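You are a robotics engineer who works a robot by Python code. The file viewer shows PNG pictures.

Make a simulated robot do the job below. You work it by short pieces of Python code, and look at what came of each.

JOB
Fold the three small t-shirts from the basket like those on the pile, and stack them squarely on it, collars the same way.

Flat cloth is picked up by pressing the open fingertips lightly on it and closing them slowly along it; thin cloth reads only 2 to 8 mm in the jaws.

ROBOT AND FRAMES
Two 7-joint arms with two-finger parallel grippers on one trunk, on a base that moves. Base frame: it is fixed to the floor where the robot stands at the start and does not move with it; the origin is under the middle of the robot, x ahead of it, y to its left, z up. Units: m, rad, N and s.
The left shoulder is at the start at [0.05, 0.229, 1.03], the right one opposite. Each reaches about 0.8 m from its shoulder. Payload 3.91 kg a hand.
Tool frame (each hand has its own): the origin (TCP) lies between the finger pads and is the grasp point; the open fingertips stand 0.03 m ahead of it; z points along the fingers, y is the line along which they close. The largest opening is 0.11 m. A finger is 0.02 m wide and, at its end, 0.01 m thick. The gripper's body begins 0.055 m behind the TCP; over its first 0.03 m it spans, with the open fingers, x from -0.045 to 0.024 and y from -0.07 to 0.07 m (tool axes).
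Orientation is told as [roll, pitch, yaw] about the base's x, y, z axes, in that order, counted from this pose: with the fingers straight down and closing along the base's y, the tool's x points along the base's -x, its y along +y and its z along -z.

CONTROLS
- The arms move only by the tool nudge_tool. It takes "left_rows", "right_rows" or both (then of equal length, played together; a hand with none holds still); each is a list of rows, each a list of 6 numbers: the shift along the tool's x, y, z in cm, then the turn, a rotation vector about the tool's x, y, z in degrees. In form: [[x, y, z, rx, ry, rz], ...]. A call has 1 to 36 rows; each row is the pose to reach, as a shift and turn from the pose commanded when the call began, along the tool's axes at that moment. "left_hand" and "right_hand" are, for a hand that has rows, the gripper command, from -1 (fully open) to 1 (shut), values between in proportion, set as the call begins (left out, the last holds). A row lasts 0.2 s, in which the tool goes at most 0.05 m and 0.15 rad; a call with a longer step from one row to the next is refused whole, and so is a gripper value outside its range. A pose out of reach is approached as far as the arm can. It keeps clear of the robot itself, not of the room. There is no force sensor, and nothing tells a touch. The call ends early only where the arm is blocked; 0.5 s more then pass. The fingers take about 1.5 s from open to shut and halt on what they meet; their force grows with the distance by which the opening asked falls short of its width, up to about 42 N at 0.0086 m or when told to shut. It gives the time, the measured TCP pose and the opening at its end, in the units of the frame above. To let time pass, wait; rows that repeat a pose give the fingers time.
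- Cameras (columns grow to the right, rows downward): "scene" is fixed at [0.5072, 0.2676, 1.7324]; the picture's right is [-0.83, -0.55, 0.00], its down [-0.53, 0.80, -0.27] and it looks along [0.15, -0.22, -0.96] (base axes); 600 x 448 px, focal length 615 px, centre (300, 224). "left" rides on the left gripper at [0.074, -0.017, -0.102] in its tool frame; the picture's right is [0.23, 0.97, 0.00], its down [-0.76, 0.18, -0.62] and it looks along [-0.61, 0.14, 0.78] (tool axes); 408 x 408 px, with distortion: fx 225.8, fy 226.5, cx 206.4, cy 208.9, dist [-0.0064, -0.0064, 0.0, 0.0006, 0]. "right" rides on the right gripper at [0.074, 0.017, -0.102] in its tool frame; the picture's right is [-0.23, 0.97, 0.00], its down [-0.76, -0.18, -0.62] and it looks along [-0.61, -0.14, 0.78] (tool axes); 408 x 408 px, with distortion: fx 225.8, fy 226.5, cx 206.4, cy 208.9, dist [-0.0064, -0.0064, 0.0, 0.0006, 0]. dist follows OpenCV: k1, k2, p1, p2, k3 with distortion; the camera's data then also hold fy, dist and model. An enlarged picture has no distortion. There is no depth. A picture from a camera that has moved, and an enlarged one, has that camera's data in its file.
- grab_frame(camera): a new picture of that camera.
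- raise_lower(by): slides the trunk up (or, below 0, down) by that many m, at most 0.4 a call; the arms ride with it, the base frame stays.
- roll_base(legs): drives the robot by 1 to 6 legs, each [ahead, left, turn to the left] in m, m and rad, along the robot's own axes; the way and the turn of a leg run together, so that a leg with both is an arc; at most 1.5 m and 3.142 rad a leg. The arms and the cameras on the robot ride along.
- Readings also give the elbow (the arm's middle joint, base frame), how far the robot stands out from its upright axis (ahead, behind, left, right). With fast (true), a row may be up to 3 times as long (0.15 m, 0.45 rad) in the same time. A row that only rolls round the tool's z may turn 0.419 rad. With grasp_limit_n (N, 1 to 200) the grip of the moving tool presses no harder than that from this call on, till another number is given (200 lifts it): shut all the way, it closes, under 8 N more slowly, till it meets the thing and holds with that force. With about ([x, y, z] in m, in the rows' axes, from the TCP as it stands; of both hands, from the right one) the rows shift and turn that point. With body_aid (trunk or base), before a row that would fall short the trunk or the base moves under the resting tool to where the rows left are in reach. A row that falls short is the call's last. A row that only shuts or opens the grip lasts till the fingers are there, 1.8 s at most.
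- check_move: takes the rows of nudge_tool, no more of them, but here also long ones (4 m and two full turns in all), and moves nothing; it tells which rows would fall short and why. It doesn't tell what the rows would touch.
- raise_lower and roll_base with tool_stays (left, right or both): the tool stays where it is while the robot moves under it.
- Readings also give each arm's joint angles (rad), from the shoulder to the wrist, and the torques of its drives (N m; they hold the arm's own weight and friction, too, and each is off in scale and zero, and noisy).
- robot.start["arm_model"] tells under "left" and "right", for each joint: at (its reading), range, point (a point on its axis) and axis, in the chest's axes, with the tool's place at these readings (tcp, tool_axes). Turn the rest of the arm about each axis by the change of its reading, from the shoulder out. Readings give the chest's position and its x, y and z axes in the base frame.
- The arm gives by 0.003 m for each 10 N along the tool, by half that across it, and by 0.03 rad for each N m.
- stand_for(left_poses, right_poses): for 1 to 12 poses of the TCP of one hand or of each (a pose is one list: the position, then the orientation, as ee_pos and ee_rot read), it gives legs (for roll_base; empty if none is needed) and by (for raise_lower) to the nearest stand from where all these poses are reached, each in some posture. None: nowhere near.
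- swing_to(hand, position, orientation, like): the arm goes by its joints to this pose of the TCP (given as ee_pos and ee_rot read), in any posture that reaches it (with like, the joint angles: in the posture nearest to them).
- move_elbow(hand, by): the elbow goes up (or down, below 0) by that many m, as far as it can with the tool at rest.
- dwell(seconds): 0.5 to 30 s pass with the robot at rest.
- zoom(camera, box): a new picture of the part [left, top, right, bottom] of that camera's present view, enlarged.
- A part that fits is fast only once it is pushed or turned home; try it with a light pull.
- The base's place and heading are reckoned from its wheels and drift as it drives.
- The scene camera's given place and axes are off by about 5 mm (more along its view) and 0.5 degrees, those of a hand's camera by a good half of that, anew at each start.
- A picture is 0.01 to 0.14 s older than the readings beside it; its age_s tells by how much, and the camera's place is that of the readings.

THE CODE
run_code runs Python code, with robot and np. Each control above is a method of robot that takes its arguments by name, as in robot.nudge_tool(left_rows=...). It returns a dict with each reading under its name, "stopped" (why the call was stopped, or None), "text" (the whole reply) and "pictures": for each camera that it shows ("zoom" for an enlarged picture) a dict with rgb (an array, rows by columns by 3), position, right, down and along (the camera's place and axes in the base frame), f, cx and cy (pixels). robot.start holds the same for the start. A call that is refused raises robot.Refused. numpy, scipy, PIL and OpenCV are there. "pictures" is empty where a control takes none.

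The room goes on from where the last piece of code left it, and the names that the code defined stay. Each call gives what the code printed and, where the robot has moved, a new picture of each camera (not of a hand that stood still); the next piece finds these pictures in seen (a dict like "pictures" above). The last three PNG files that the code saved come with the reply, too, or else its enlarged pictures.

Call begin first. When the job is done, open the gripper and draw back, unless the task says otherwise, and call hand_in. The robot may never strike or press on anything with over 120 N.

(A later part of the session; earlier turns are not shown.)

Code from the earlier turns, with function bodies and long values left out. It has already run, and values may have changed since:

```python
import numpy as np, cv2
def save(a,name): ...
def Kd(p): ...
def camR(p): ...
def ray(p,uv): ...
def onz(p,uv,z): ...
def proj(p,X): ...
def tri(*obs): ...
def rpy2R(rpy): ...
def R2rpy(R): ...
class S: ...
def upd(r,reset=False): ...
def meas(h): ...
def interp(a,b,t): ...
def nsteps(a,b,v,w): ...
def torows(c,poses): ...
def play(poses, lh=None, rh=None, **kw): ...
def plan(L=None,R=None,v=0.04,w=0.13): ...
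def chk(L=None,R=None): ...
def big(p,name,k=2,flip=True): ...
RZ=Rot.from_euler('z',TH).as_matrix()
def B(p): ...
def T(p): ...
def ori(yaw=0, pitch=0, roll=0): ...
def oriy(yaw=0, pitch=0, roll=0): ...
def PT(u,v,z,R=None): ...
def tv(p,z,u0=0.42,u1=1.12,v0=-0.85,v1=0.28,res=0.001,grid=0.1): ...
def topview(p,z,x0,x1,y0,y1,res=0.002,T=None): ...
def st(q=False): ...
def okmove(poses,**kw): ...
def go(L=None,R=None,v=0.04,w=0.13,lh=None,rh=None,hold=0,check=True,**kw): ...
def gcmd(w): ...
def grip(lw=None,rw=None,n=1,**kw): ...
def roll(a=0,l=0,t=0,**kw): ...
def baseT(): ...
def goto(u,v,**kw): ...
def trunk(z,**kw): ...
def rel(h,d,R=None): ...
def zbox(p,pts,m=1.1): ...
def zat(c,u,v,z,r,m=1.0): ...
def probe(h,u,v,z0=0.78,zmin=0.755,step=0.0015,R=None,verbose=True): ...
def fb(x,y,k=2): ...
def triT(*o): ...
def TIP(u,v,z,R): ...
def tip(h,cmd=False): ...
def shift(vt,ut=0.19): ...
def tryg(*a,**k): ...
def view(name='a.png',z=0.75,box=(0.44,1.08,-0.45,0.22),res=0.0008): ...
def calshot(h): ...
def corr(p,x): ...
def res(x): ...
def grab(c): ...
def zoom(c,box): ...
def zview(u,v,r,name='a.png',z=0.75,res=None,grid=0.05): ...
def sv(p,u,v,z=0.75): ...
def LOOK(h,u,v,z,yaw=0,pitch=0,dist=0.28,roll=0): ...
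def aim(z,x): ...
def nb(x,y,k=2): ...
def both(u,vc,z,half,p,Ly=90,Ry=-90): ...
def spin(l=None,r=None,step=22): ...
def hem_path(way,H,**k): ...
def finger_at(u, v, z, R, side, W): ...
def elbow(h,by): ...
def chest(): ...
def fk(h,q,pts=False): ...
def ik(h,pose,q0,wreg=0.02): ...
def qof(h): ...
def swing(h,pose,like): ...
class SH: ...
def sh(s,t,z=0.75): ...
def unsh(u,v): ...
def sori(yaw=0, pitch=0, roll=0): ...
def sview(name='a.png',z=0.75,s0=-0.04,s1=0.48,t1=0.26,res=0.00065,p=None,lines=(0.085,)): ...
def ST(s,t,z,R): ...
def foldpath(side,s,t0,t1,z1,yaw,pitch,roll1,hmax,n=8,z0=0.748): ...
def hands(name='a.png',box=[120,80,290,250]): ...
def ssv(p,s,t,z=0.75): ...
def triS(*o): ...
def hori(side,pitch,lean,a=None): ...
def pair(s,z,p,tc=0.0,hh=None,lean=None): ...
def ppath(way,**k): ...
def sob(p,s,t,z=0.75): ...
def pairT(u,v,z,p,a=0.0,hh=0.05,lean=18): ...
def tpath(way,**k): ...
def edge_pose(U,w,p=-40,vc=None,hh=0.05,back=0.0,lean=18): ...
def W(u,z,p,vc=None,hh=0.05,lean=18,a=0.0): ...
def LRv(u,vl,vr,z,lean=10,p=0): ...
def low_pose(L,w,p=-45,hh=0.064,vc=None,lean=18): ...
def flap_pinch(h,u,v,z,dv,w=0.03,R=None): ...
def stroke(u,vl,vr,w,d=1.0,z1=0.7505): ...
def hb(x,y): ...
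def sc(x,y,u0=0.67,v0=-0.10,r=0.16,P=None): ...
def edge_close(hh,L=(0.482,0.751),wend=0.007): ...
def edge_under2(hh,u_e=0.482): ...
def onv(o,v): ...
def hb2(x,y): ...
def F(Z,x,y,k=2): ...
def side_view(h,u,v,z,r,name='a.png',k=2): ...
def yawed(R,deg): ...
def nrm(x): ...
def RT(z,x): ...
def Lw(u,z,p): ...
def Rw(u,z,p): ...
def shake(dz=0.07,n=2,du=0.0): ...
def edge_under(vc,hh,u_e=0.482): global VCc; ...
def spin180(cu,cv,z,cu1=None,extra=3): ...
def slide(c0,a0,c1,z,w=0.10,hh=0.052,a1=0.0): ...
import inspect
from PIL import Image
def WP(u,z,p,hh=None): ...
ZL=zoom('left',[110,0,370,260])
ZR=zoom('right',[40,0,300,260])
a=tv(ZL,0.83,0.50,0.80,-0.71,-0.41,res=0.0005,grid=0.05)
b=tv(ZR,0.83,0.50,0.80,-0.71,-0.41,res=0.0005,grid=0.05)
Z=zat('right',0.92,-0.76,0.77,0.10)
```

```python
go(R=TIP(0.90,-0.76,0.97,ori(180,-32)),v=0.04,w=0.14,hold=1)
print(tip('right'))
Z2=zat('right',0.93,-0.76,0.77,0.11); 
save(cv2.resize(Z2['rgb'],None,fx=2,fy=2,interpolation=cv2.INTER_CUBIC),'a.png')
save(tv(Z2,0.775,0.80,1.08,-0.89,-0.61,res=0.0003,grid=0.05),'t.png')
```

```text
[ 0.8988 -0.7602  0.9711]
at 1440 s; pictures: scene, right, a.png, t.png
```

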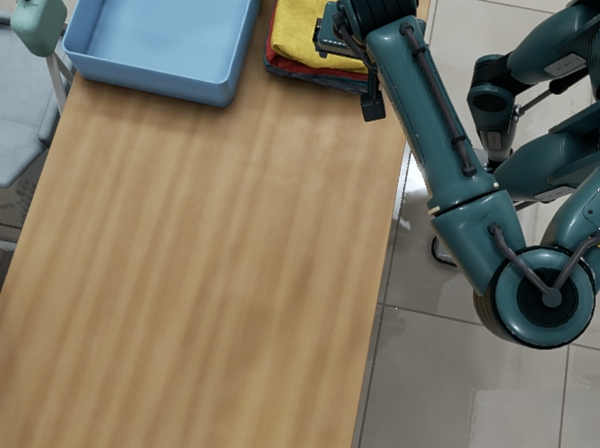

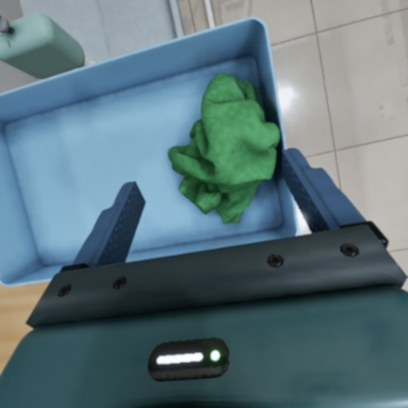

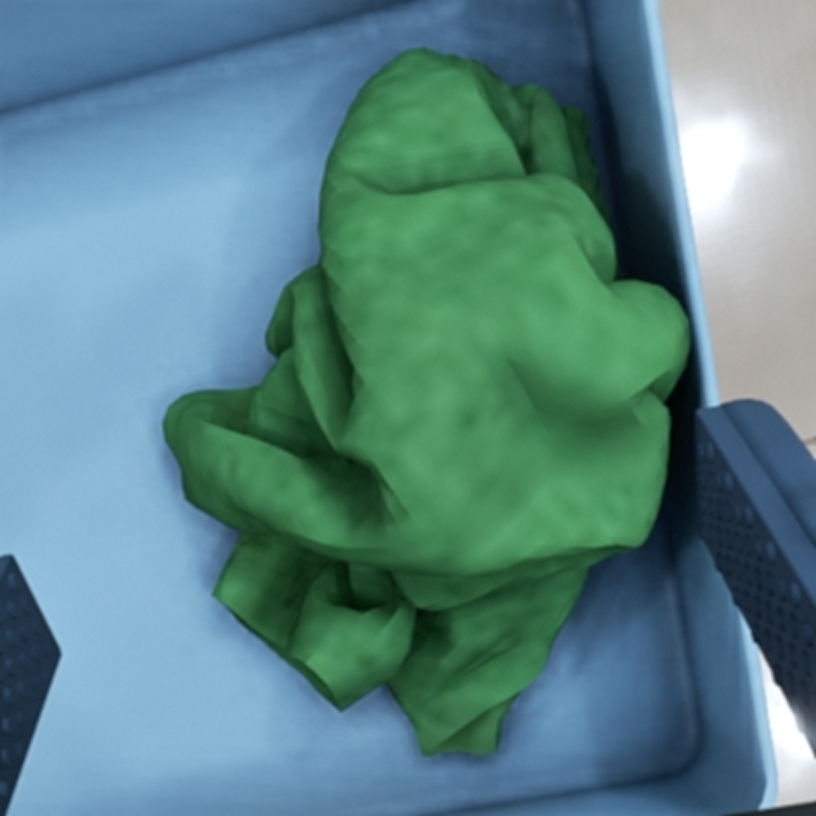

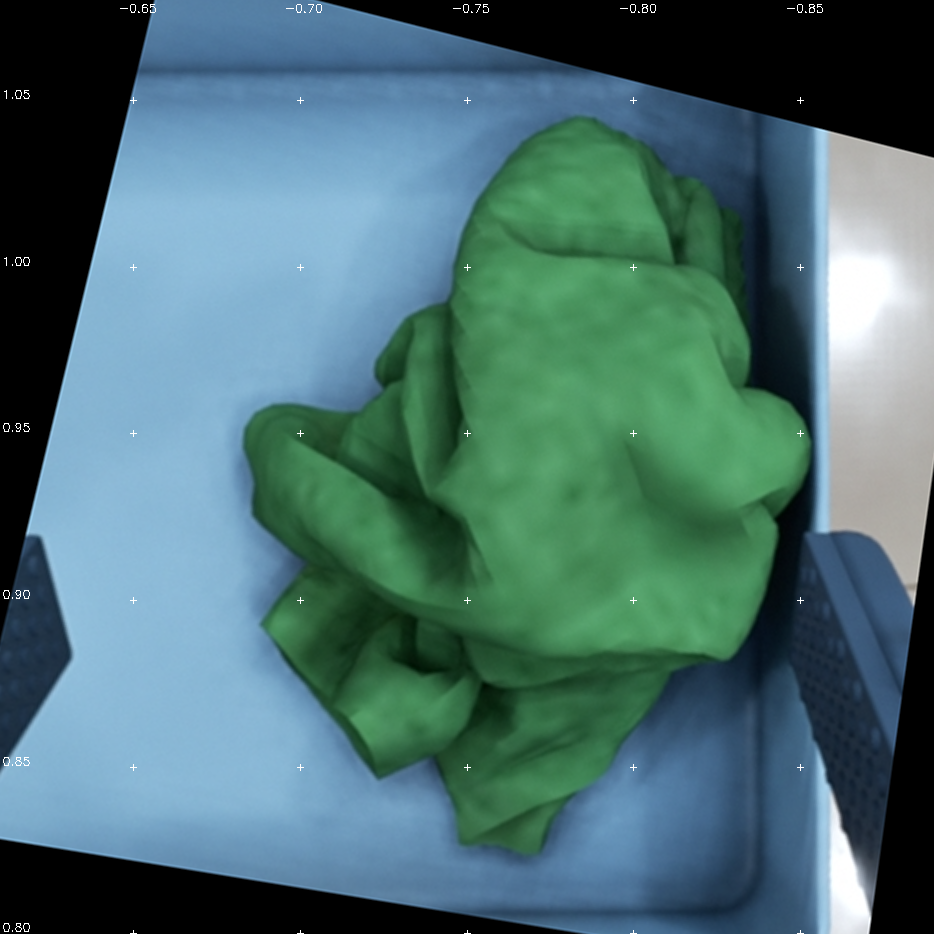

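```python
def trunk_stay(z):
    by=float(z-S.last['chest position'][2])
    r=robot.raise_lower(by=by,tool_stays='both'); S.last=r; print(r['stopped'],r['chest position'],tip('left'),tip('right'))
trunk_stay(1.11)
go(R=TIP(0.865,-0.745,0.86,ori(180,-15)),v=0.03,w=0.14,hold=1)
print(tip('right'))
Z3=zat('right',0.86,-0.745,0.765,0.05); 
save(cv2.resize(Z3['rgb'],None,fx=2,fy=2,interpolation=cv2.INTER_CUBIC),'a.png')
save(tv(Z3,0.76,0.79,0.93,-0.82,-0.67,res=0.0002,grid=0.02),'t.png')
```

```text
None [0.3827, -0.4452, 1.1108] [ 0.5787 -0.3587  1.0205] [ 0.8989 -0.7609  0.9717]
[ 0.8648 -0.7447  0.8632]
at 1444 s; pictures: scene, right, a.png, t.png
```

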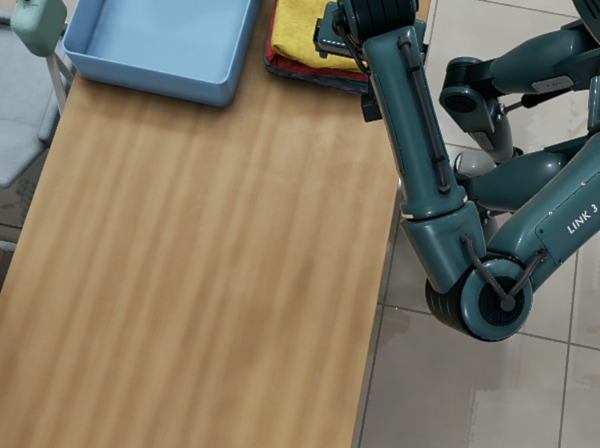

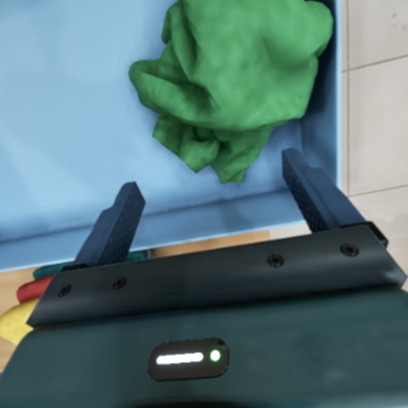

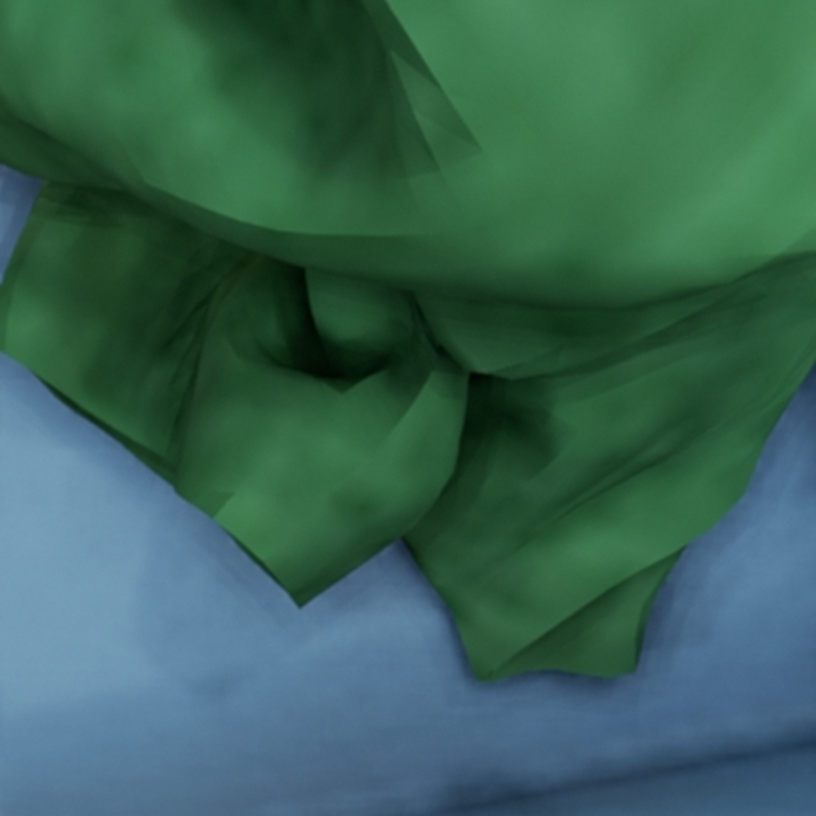

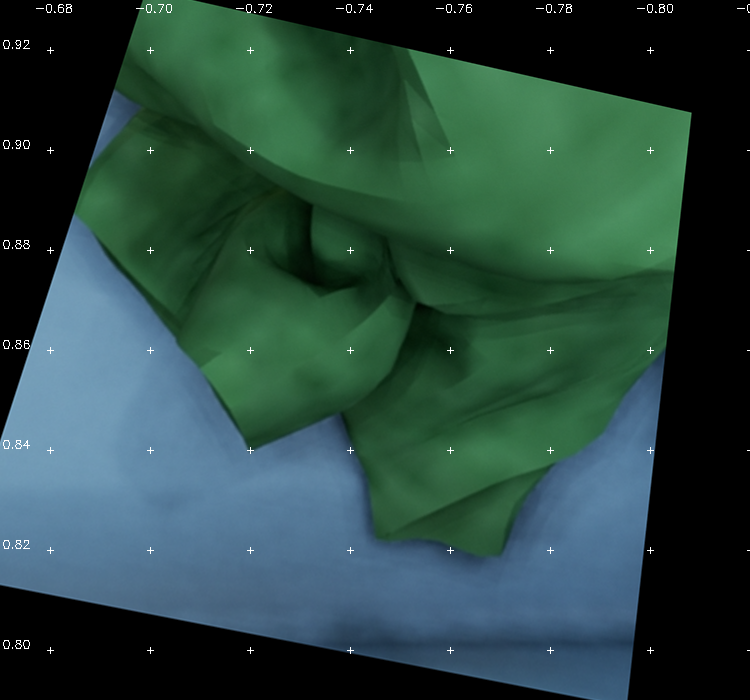

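```python
print(triT((Z,(478/2,542/2)),(Z2,(424/2,755/2)),(Z3,(482/2,681/2))))
print(triT((Z,(529/2,530/2)),(Z2,(496/2,753/2)),(Z3,(635/2,673/2))))
print(triT((Z,(396/2,512/2)),(Z2,(343/2,709/2)),(Z3,(301/2,606/2))))
print(triT((Z,(428/2,482/2)),(Z2,(388/2,685/2)),(Z3,(402/2,540/2))))
print(chk(R=[TIP(0.843,-0.756,0.80,ori(180,8)),TIP(0.843,-0.756,0.748,ori(180,8))]))
```

```text
(array([ 0.8189, -0.7457,  0.7452]), [0.0009, 0.0022, 0.0015])
(array([ 0.8158, -0.7703,  0.748 ]), [0.0019, 0.0026, 0.0012])
(array([ 0.843 , -0.7216,  0.7662]), [0.0015, 0.0029, 0.0016])
(array([ 0.8487, -0.7384,  0.7629]), [0.0015, 0.0023, 0.0011])
right hand would fall short: row 1, 2 (row 1: joint 7 at its end (1 is at the shoulder); short by 0.018 m and 0.122 rad; no clear posture reaches the last pose from here; it does with the base 0.1 m ahead and 0.0 to the left; it does with the tool turned by [0.192, -0.489, 0.0] rad about the base axes; with body_aid the robot looks for a place from which the rows are in reach)
None
at 1444 s; pictures: scene
```

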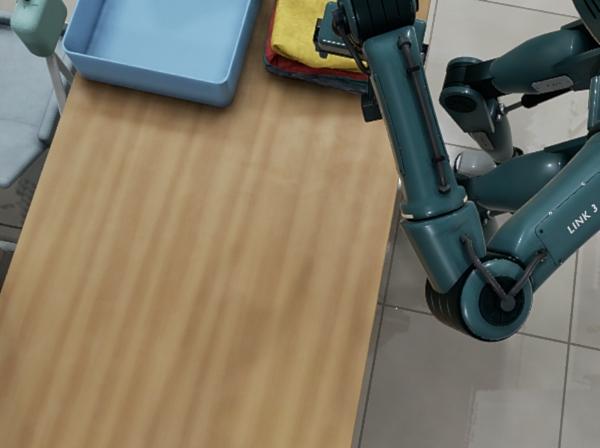

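```python
for (u,v,yaw,p,r) in [(0.85,-0.752,180,0,0),(0.855,-0.745,180,-5,0),(0.862,-0.735,180,-10,0),(0.865,-0.73,180,-15,0),(0.85,-0.752,90,0,0),(0.85,-0.752,120,0,0),(0.85,-0.752,150,0,0),(0.845,-0.752,30,0,0)]:
    print(u,v,yaw,p,end=': '); chk(R=[TIP(u,v,0.86,ori((yaw+180)/2,p,r)),TIP(u,v,0.80,ori(yaw,p,r)),TIP(u,v,0.749,ori(yaw,p,r))])
```

```text
0.85 -0.752 180 0: right hand would fall short: row 3 (row 3: joint 7 at its end (1 is at the shoulder); short by 0.027 m and 0.0 rad; the last pose is in reach with the trunk moved by -0.05 m; with body_aid the robot looks for a place from which the rows are in reach)
0.855 -0.745 180 -5: every row is in reach
0.862 -0.735 180 -10: every row is in reach
0.865 -0.73 180 -15: every row is in reach
0.85 -0.752 90 0: right hand would fall short: row 3 (row 3: the arm is stretched; short by 0.033 m and 0.0 rad; the last pose is in reach with the trunk moved by -0.05 m; with body_aid the robot looks for a place from which the rows are in reach)
0.85 -0.752 120 0: right hand would fall short: row 3 (row 3: the arm is stretched; short by 0.04 m and 0.0 rad; the last pose is in reach with the trunk moved by -0.05 m; with body_aid the robot looks for a place from which the rows are in reach)
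0.85 -0.752 150 0: right hand would fall short: row 3 (row 3: the arm is stretched; short by 0.026 m and 0.0 rad; the last pose is in reach with the trunk moved by -0.05 m; with body_aid the robot looks for a place from which the rows are in reach)
0.845 -0.752 30 0: right hand would fall short: row 3 (row 3: the arm is stretched; short by 0.009 m and 0.0 rad; the last pose is in reach with the trunk moved by -0.05 m; with body_aid the robot looks for a place from which the rows are in reach)
at 1444 s; pictures: scene
```

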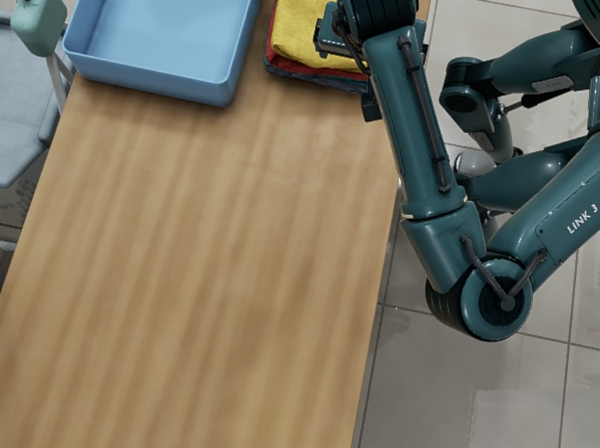

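```python
print('rim',[np.round(T(onz(Z,(x/2,y/2),0.845)),3).tolist() for x,y in [(300,690),(500,607),(650,550)]])
trunk_stay(1.06)
go(R=TIP(0.852,-0.757,0.81,ori(180,0)),v=0.02,rh=gcmd(0.042),hold=2)
go(R=TIP(0.851,-0.757,0.772,ori(180,0)),v=0.01,hold=1)
print(tip('right'),S.last['right_elbow'],T(np.array(S.last['right_elbow'])))
Z4=zoom('right',[110,70,310,270]); save(cv2.resize(Z4['rgb'],None,fx=2,fy=2,interpolation=cv2.INTER_CUBIC),'a.png')
```

```text
rim [[0.794, -0.679, 0.845], [0.796, -0.756, 0.845], [0.796, -0.808, 0.845]]
None [0.3828, -0.4459, 1.0565] [ 0.579  -0.3591  1.0213] [ 0.8634 -0.746   0.8627]
[ 0.8491 -0.7584  0.774 ] [0.815, -0.5465, 1.0256] [ 0.5552 -0.8091  1.0256]
at 1448 s; pictures: scene, right, a.png
```

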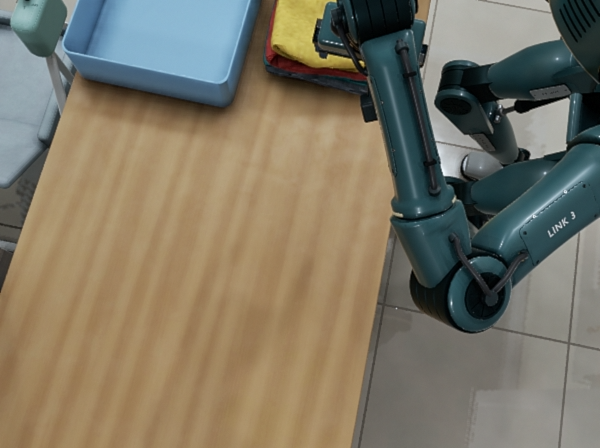

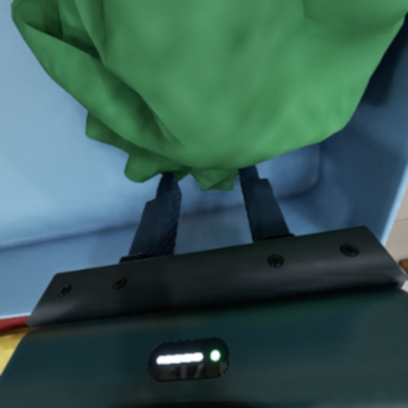

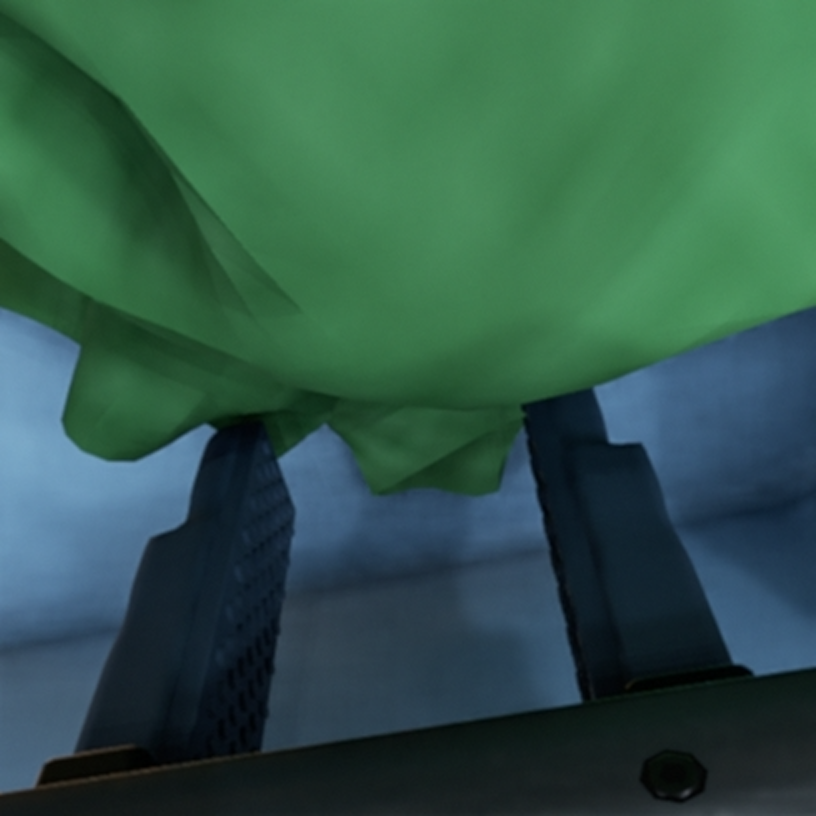

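```python
go(R=TIP(0.852,-0.757,0.7465,ori(180,0)),v=0.006,hold=2); print(tip('right'))
go(R=TIP(0.852,-0.757,0.7465,ori(180,0)),rh=1,hold=6,grasp_limit_n=20); print(S.last['right_grip_width'])
go(R=[TIP(0.853,-0.755,0.78,ori(180,0)),TIP(0.86,-0.745,0.83,ori(180,-5))],v=0.012,hold=2); print(S.last['right_grip_width'])
Z4=zoom('right',[90,50,330,290]); save(cv2.resize(Z4['rgb'],None,fx=2,fy=2,interpolation=cv2.INTER_CUBIC),'a.png')
```

```text
[ 0.8508 -0.7574  0.7482]
0.0069
0.0068
at 1456 s; pictures: scene, right, a.png
```

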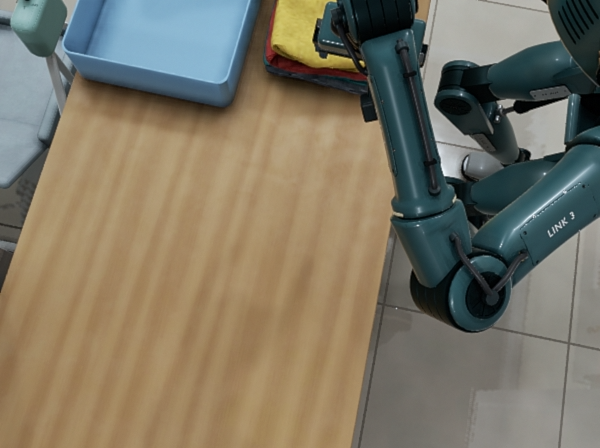

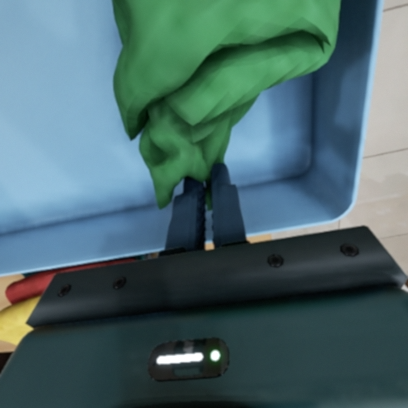

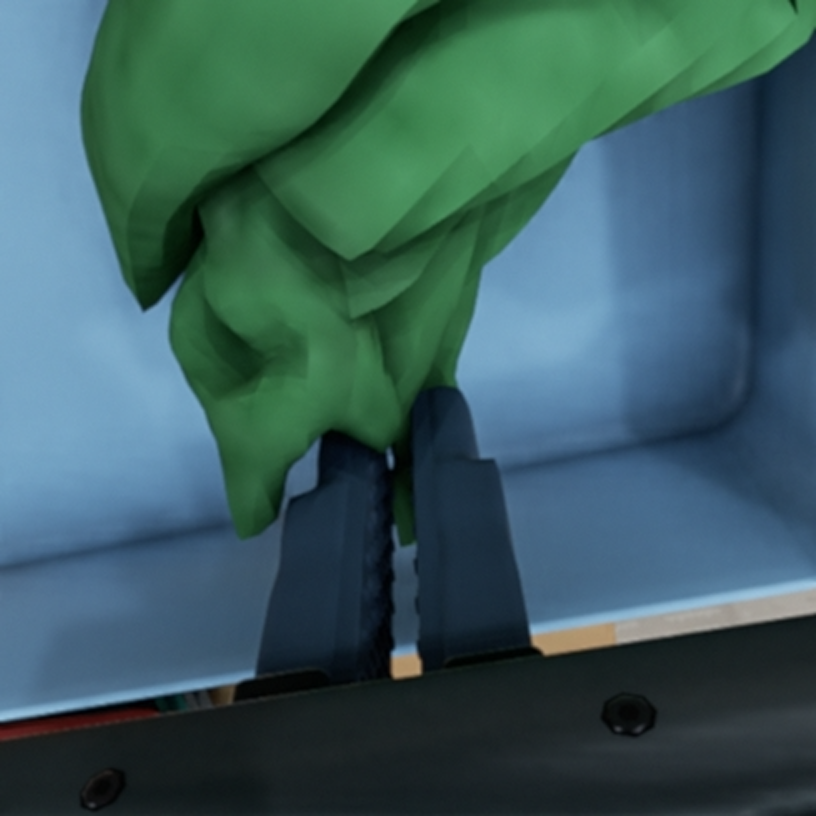

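```python
go(R=[TIP(0.89,-0.72,0.92,ori(180,-25)),TIP(0.92,-0.70,1.05,ori(180,-45))],v=0.025,hold=1)
trunk(1.27)
print(tip('right'),tip('left'),S.last['right_grip_width'])
go(R=[TIP(0.93,-0.68,1.38,ori(180,-65))],v=0.025,hold=3)
print(tip('right'),S.last['right_grip_width'])
g=grab('left'); save(cv2.resize(g['rgb'],None,fx=2,fy=2),'a.png')
```

```text
[ 0.9187 -0.7004  1.2703] [ 0.5787 -0.3611  1.2388] 0.0068
[ 0.9295 -0.6785  1.3812] 0.0066
at 1464 s; pictures: scene, right, left, a.png
```

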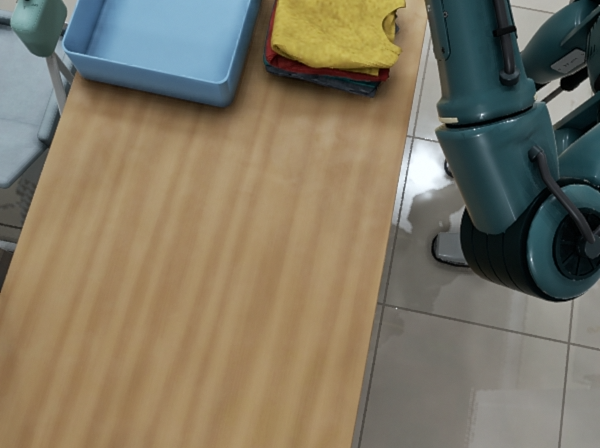

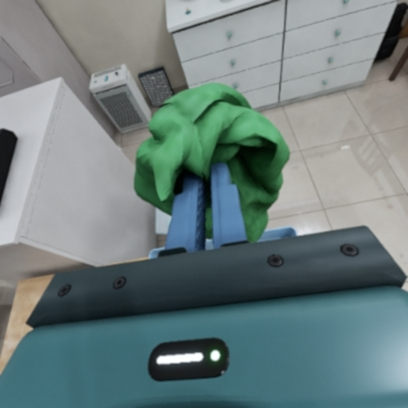

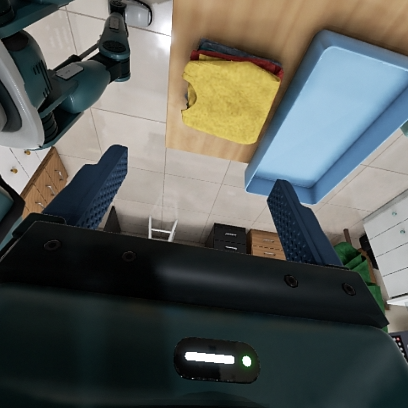

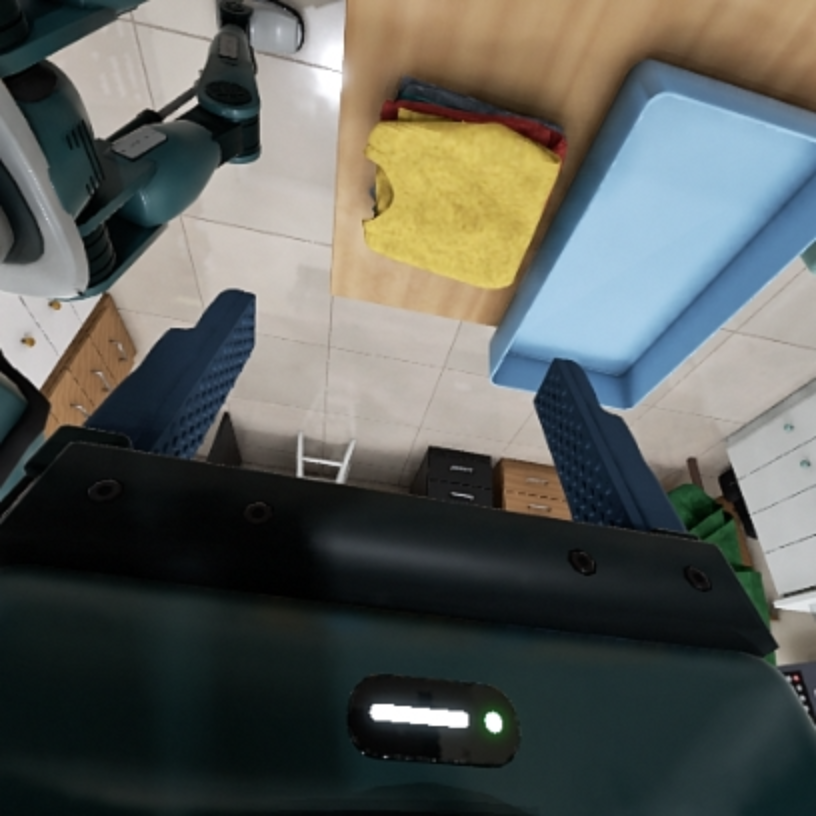

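```python
shift(-0.11)
print(baseT(),tip('right'),tip('left'),S.last['right_grip_width'])
go(R=TIP(0.80,-0.18,1.36,ori(180,-55)),L=TIP(0.78,0.12,1.12,hori(1,0,60,0)),v=0.035,w=0.12,hold=3)
Z=side_view('left',0.80,-0.18,1.18,0.2)
```

```text
(np.float64(0.1887365700997322), np.float64(-0.11288457426499371), np.float64(0.027263552317230544)) [ 0.9273 -0.2287  1.3796] [0.5755 0.0905 1.2379] 0.0066
at 1474 s; pictures: scene, right, left, a.png
```

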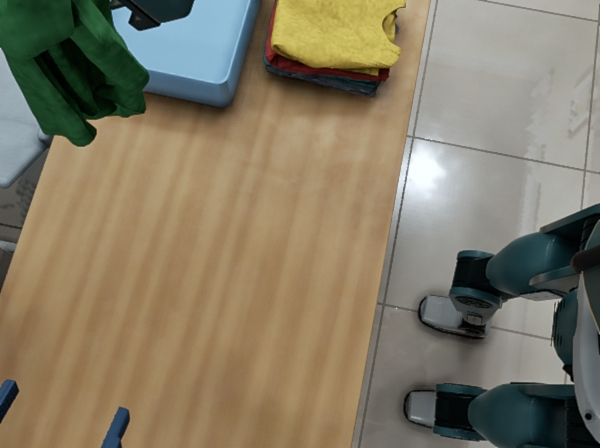

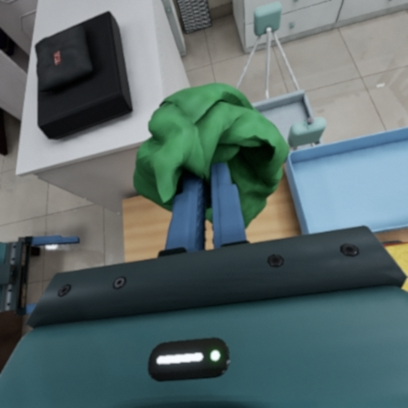

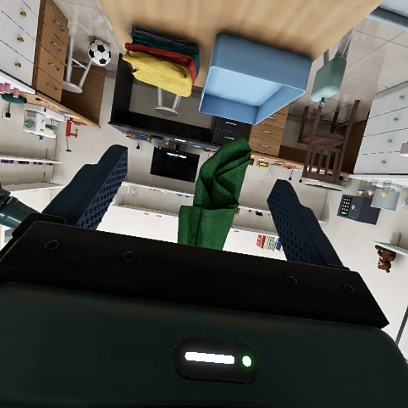

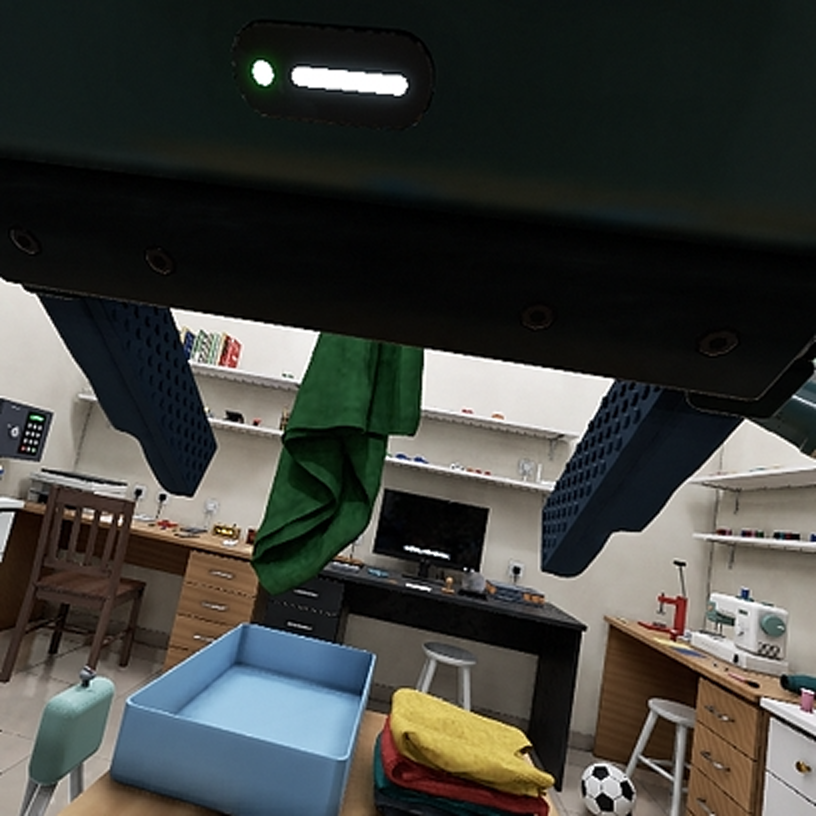

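```python
go(R=TIP(0.78,-0.15,1.22,ori(180,-45)),L=TIP(0.77,0.10,1.19,hori(1,0,68,0)),v=0.03,w=0.12,hold=3)
ZS=side_view('left',0.78,-0.15,1.09,0.15)
Z=zat('scene',0.78,-0.15,1.12,0.12); save(Z['rgb'],'s.png')
```

```text
at 1479 s; pictures: scene, right, left, a.png, s.png
```

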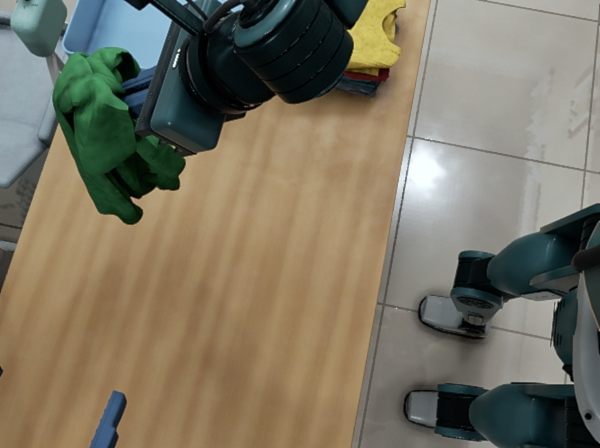

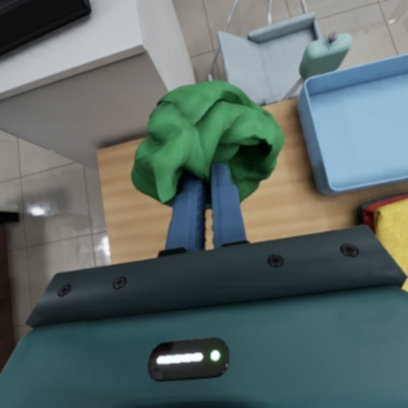

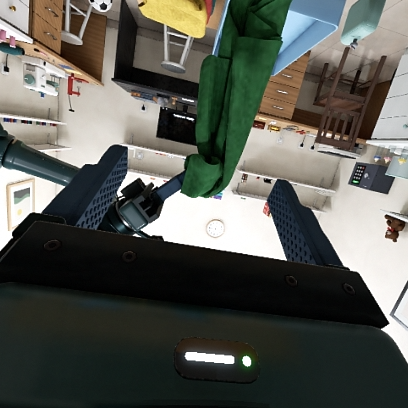

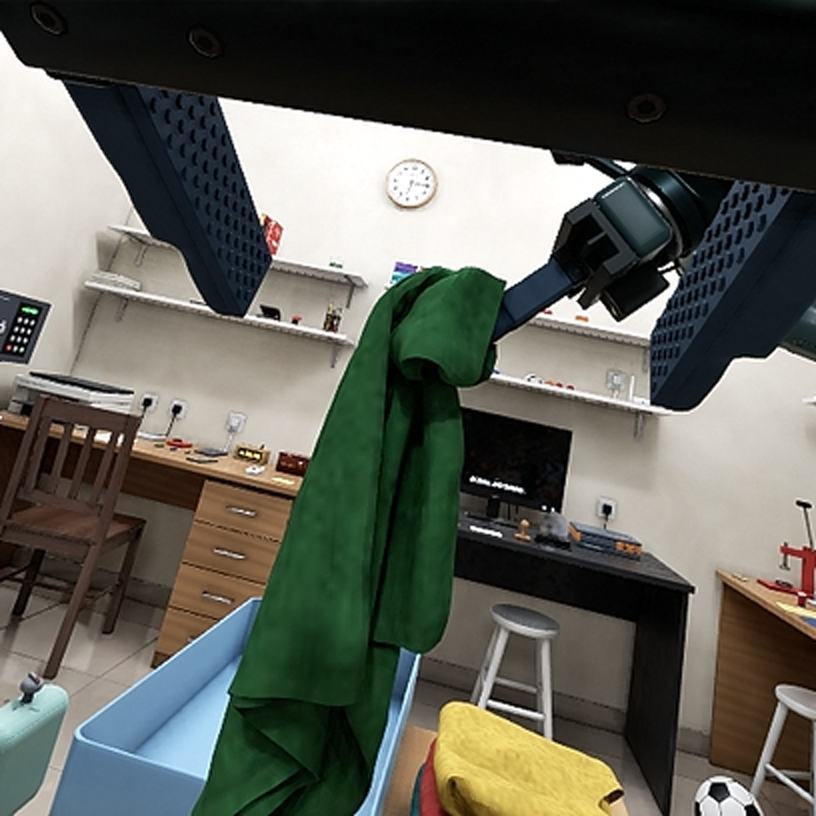

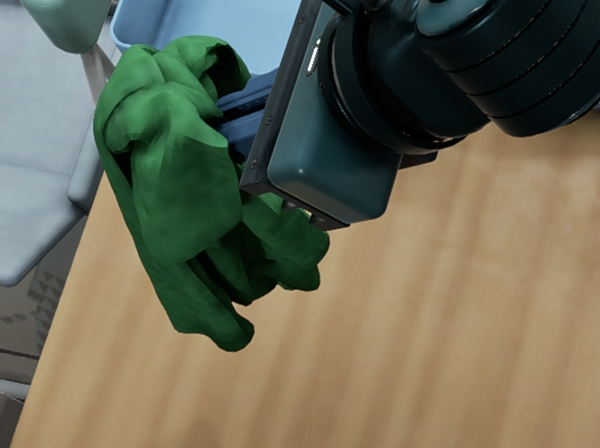

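```python
print([np.round(onv(*F(ZS,x,y),-0.14),3) for x,y in [(450,270),(290,700),(410,650)]])
go(R=TIP(0.68,-0.15,1.22,ori(180,-5)),L=TIP(0.68,0.16,1.10,hori(1,0,68,0)),v=0.03,w=0.12,hold=2)
def shake1(h,dz=0.07,n=2,du=0.0,dv=0.0):
    R=S.cmd[h][1]; d=R.T@(RZ@np.array([du,dv,dz]))*100
    rows=[]
    for k in range(n): rows+= [[*map(float,d),0,0,0],[0,0,0,0,0,0]]
    rows+=[[0,0,0,0,0,0]]*2
    r=robot.nudge_tool(fast=True,**{h+'_rows':rows}); S.last=r; print(r['stopped'],r[h+'_grip_width'])
shake1('right',0.10,3)
robot.dwell(seconds=1)
ZS=side_view('left',0.68,-0.15,1.02,0.2)
```

```text
Traceback (most recent call last):
  File "code284", line 1, in <module>
    print([np.round(onv(*F(ZS,x,y),-0.14),3) for x,y in [(450,270),(290,700),(410,650)]])
                    ~~~^^^^^^^^^^^^^^^^^^
TypeError: onv() takes 2 positional arguments but 3 were given
at 1479 s; pictures: none, as the robot has not moved
```

```python
print([np.round(onv(F(ZS,x,y),-0.14),3) for x,y in [(450,270),(290,700),(410,650)]])
go(R=TIP(0.68,-0.15,1.22,ori(180,-5)),L=TIP(0.68,0.16,1.10,hori(1,0,68,0)),v=0.03,w=0.12,hold=2)
def shake1(h,dz=0.07,n=2,du=0.0,dv=0.0):
    R=S.cmd[h][1]; d=R.T@(RZ@np.array([du,dv,dz]))*100
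    rows=[]
    for k in range(n): rows+= [[*map(float,d),0,0,0],[0,0,0,0,0,0]]
    rows+=[[0,0,0,0,0,0]]*2
    r=robot.nudge_tool(fast=True,**{h+'_rows':rows}); S.last=r; print(r['stopped'],r[h+'_grip_width'])
shake1('right',0.10,3)
robot.dwell(seconds=1)
ZS=side_view('left',0.68,-0.15,1.02,0.2)
```

```text
[array([ 0.795, -0.14 ,  1.263]), array([ 0.833, -0.14 ,  1.007]), array([ 0.773, -0.14 ,  1.046])]
None 0.0065
at 1485 s; pictures: scene, right, left, a.png
```

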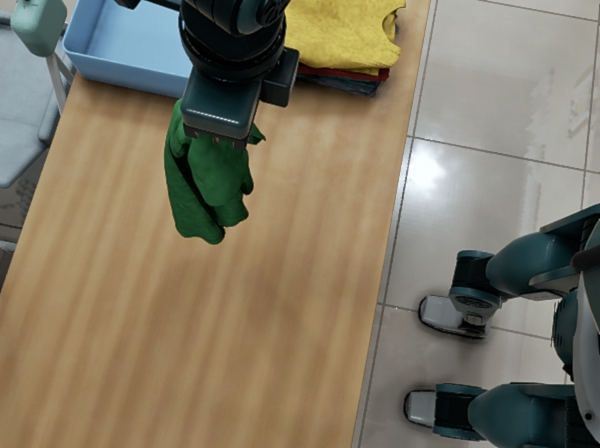

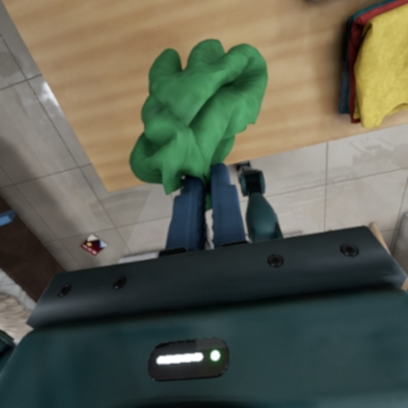

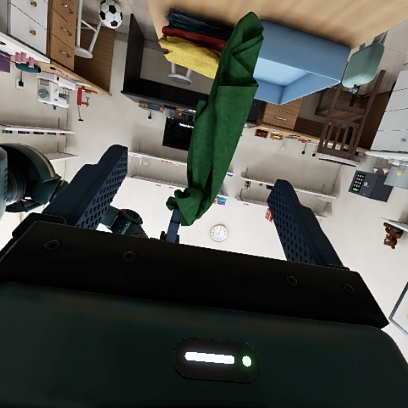

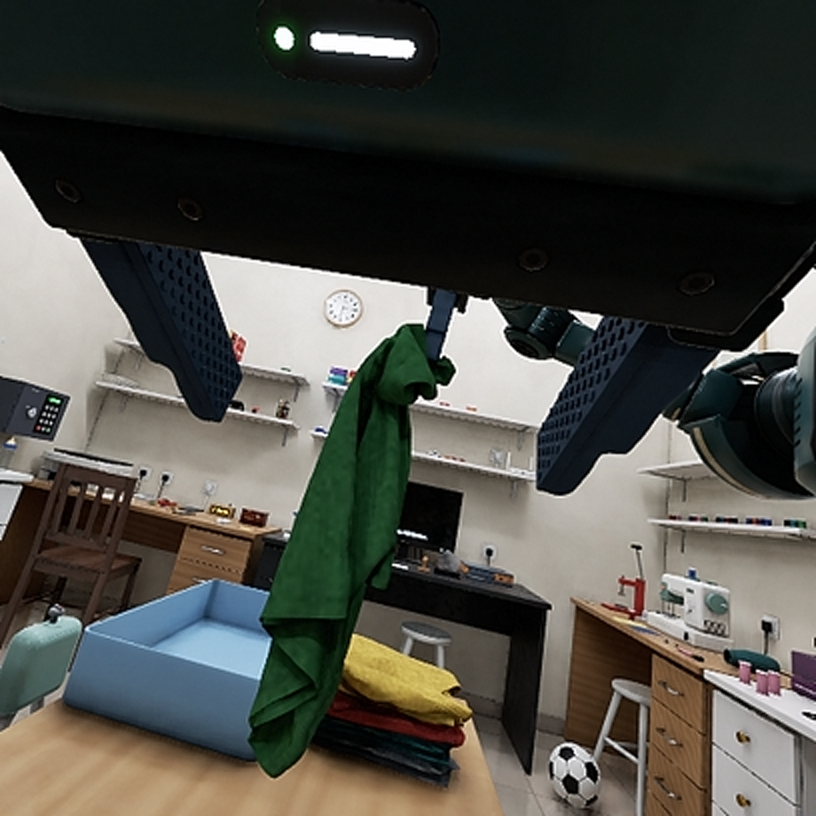

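```python
go(L=TIP(0.69,-0.02,1.25,hori(1,0,62,0)),v=0.03,w=0.12,hold=3)
ZS=side_view('left',0.695,-0.15,1.19,0.06)
Z=zoom('right',[110,20,310,220]); save(cv2.resize(Z['rgb'],None,fx=2,fy=2,interpolation=cv2.INTER_CUBIC),'b.png')
```

```text
at 1488 s; pictures: scene, left, a.png, b.png
```

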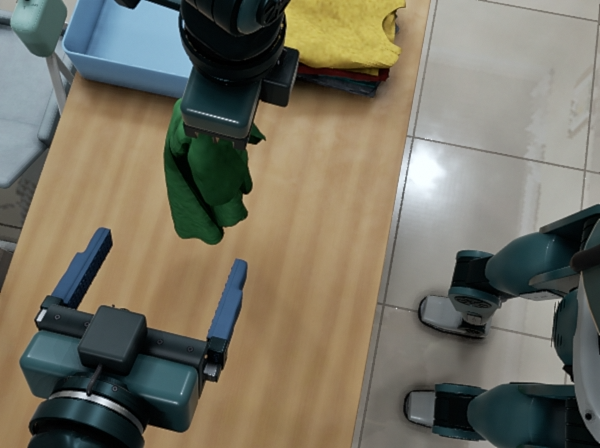

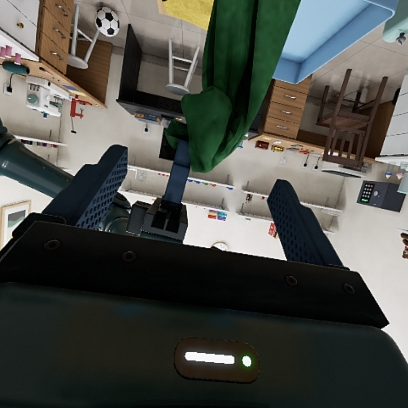

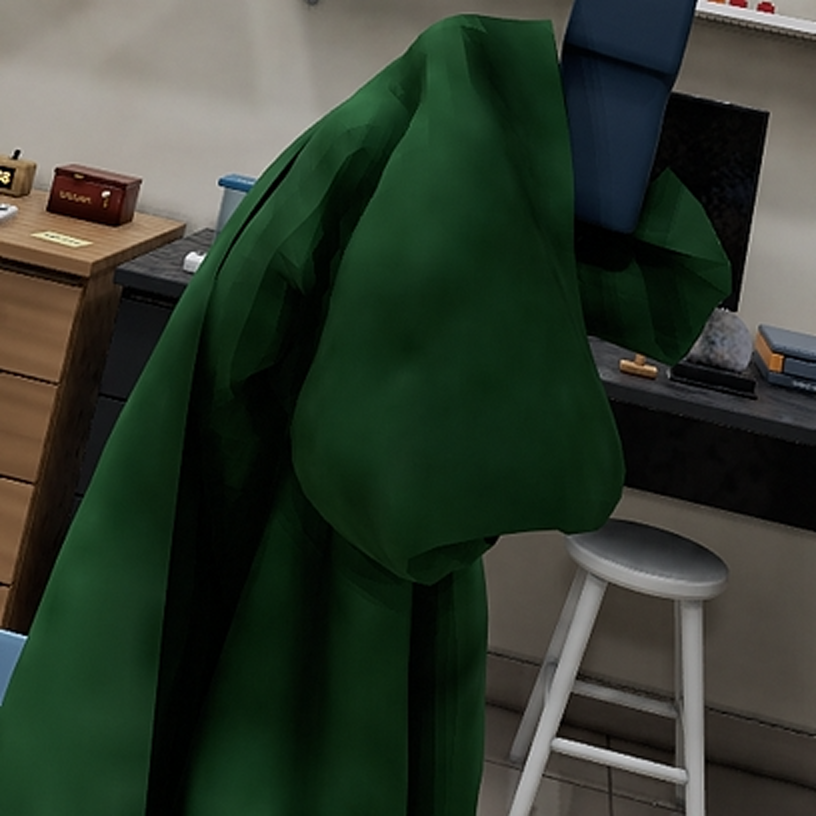

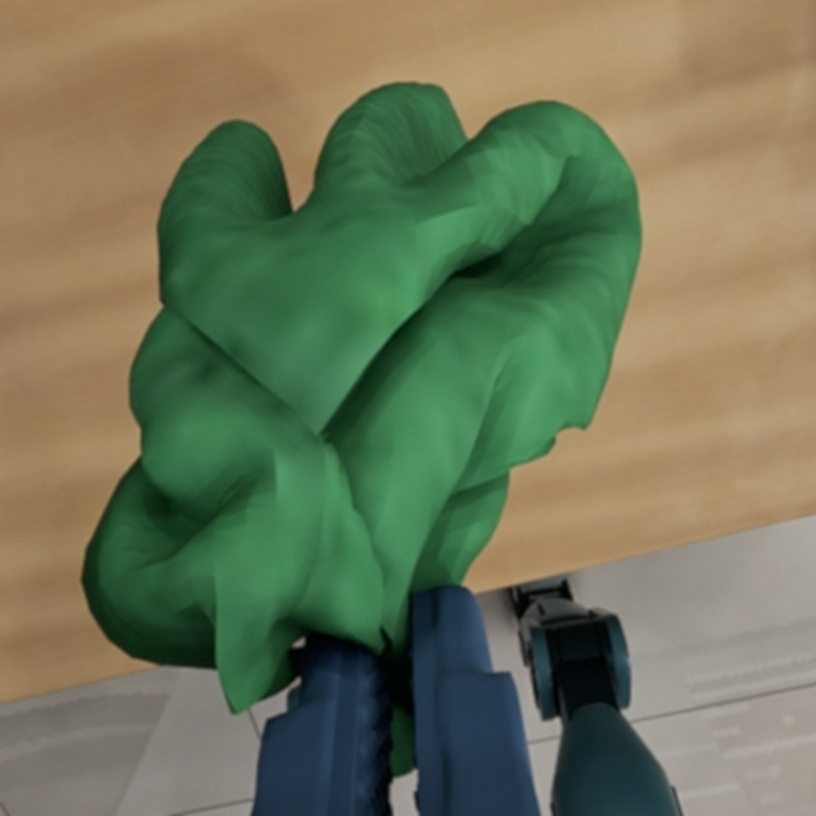

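```python
go(L=TIP(0.69,0.07,1.12,hori(1,0,60,0)),v=0.03,w=0.12,hold=2)
ims=[];VS=[]
for yw in (180,120,60):
    go(R=TIP(0.68,-0.15,1.22,ori(yw,-5 if yw==180 else 0)),v=0.03,w=0.12,hold=6)
    Z=zat('left',0.69,-0.15,1.02,0.16); VS.append(Z); ims.append(cv2.resize(Z['rgb'][::-1,::-1],None,fx=2,fy=2,interpolation=cv2.INTER_CUBIC))
for i,im in enumerate(ims): save(np.clip(im.astype(float)*1.5,0,255).astype(np.uint8),'v%d.png'%i)
```

```text
at 1498 s; pictures: scene, right, left, v0.png, v1.png, v2.png
```

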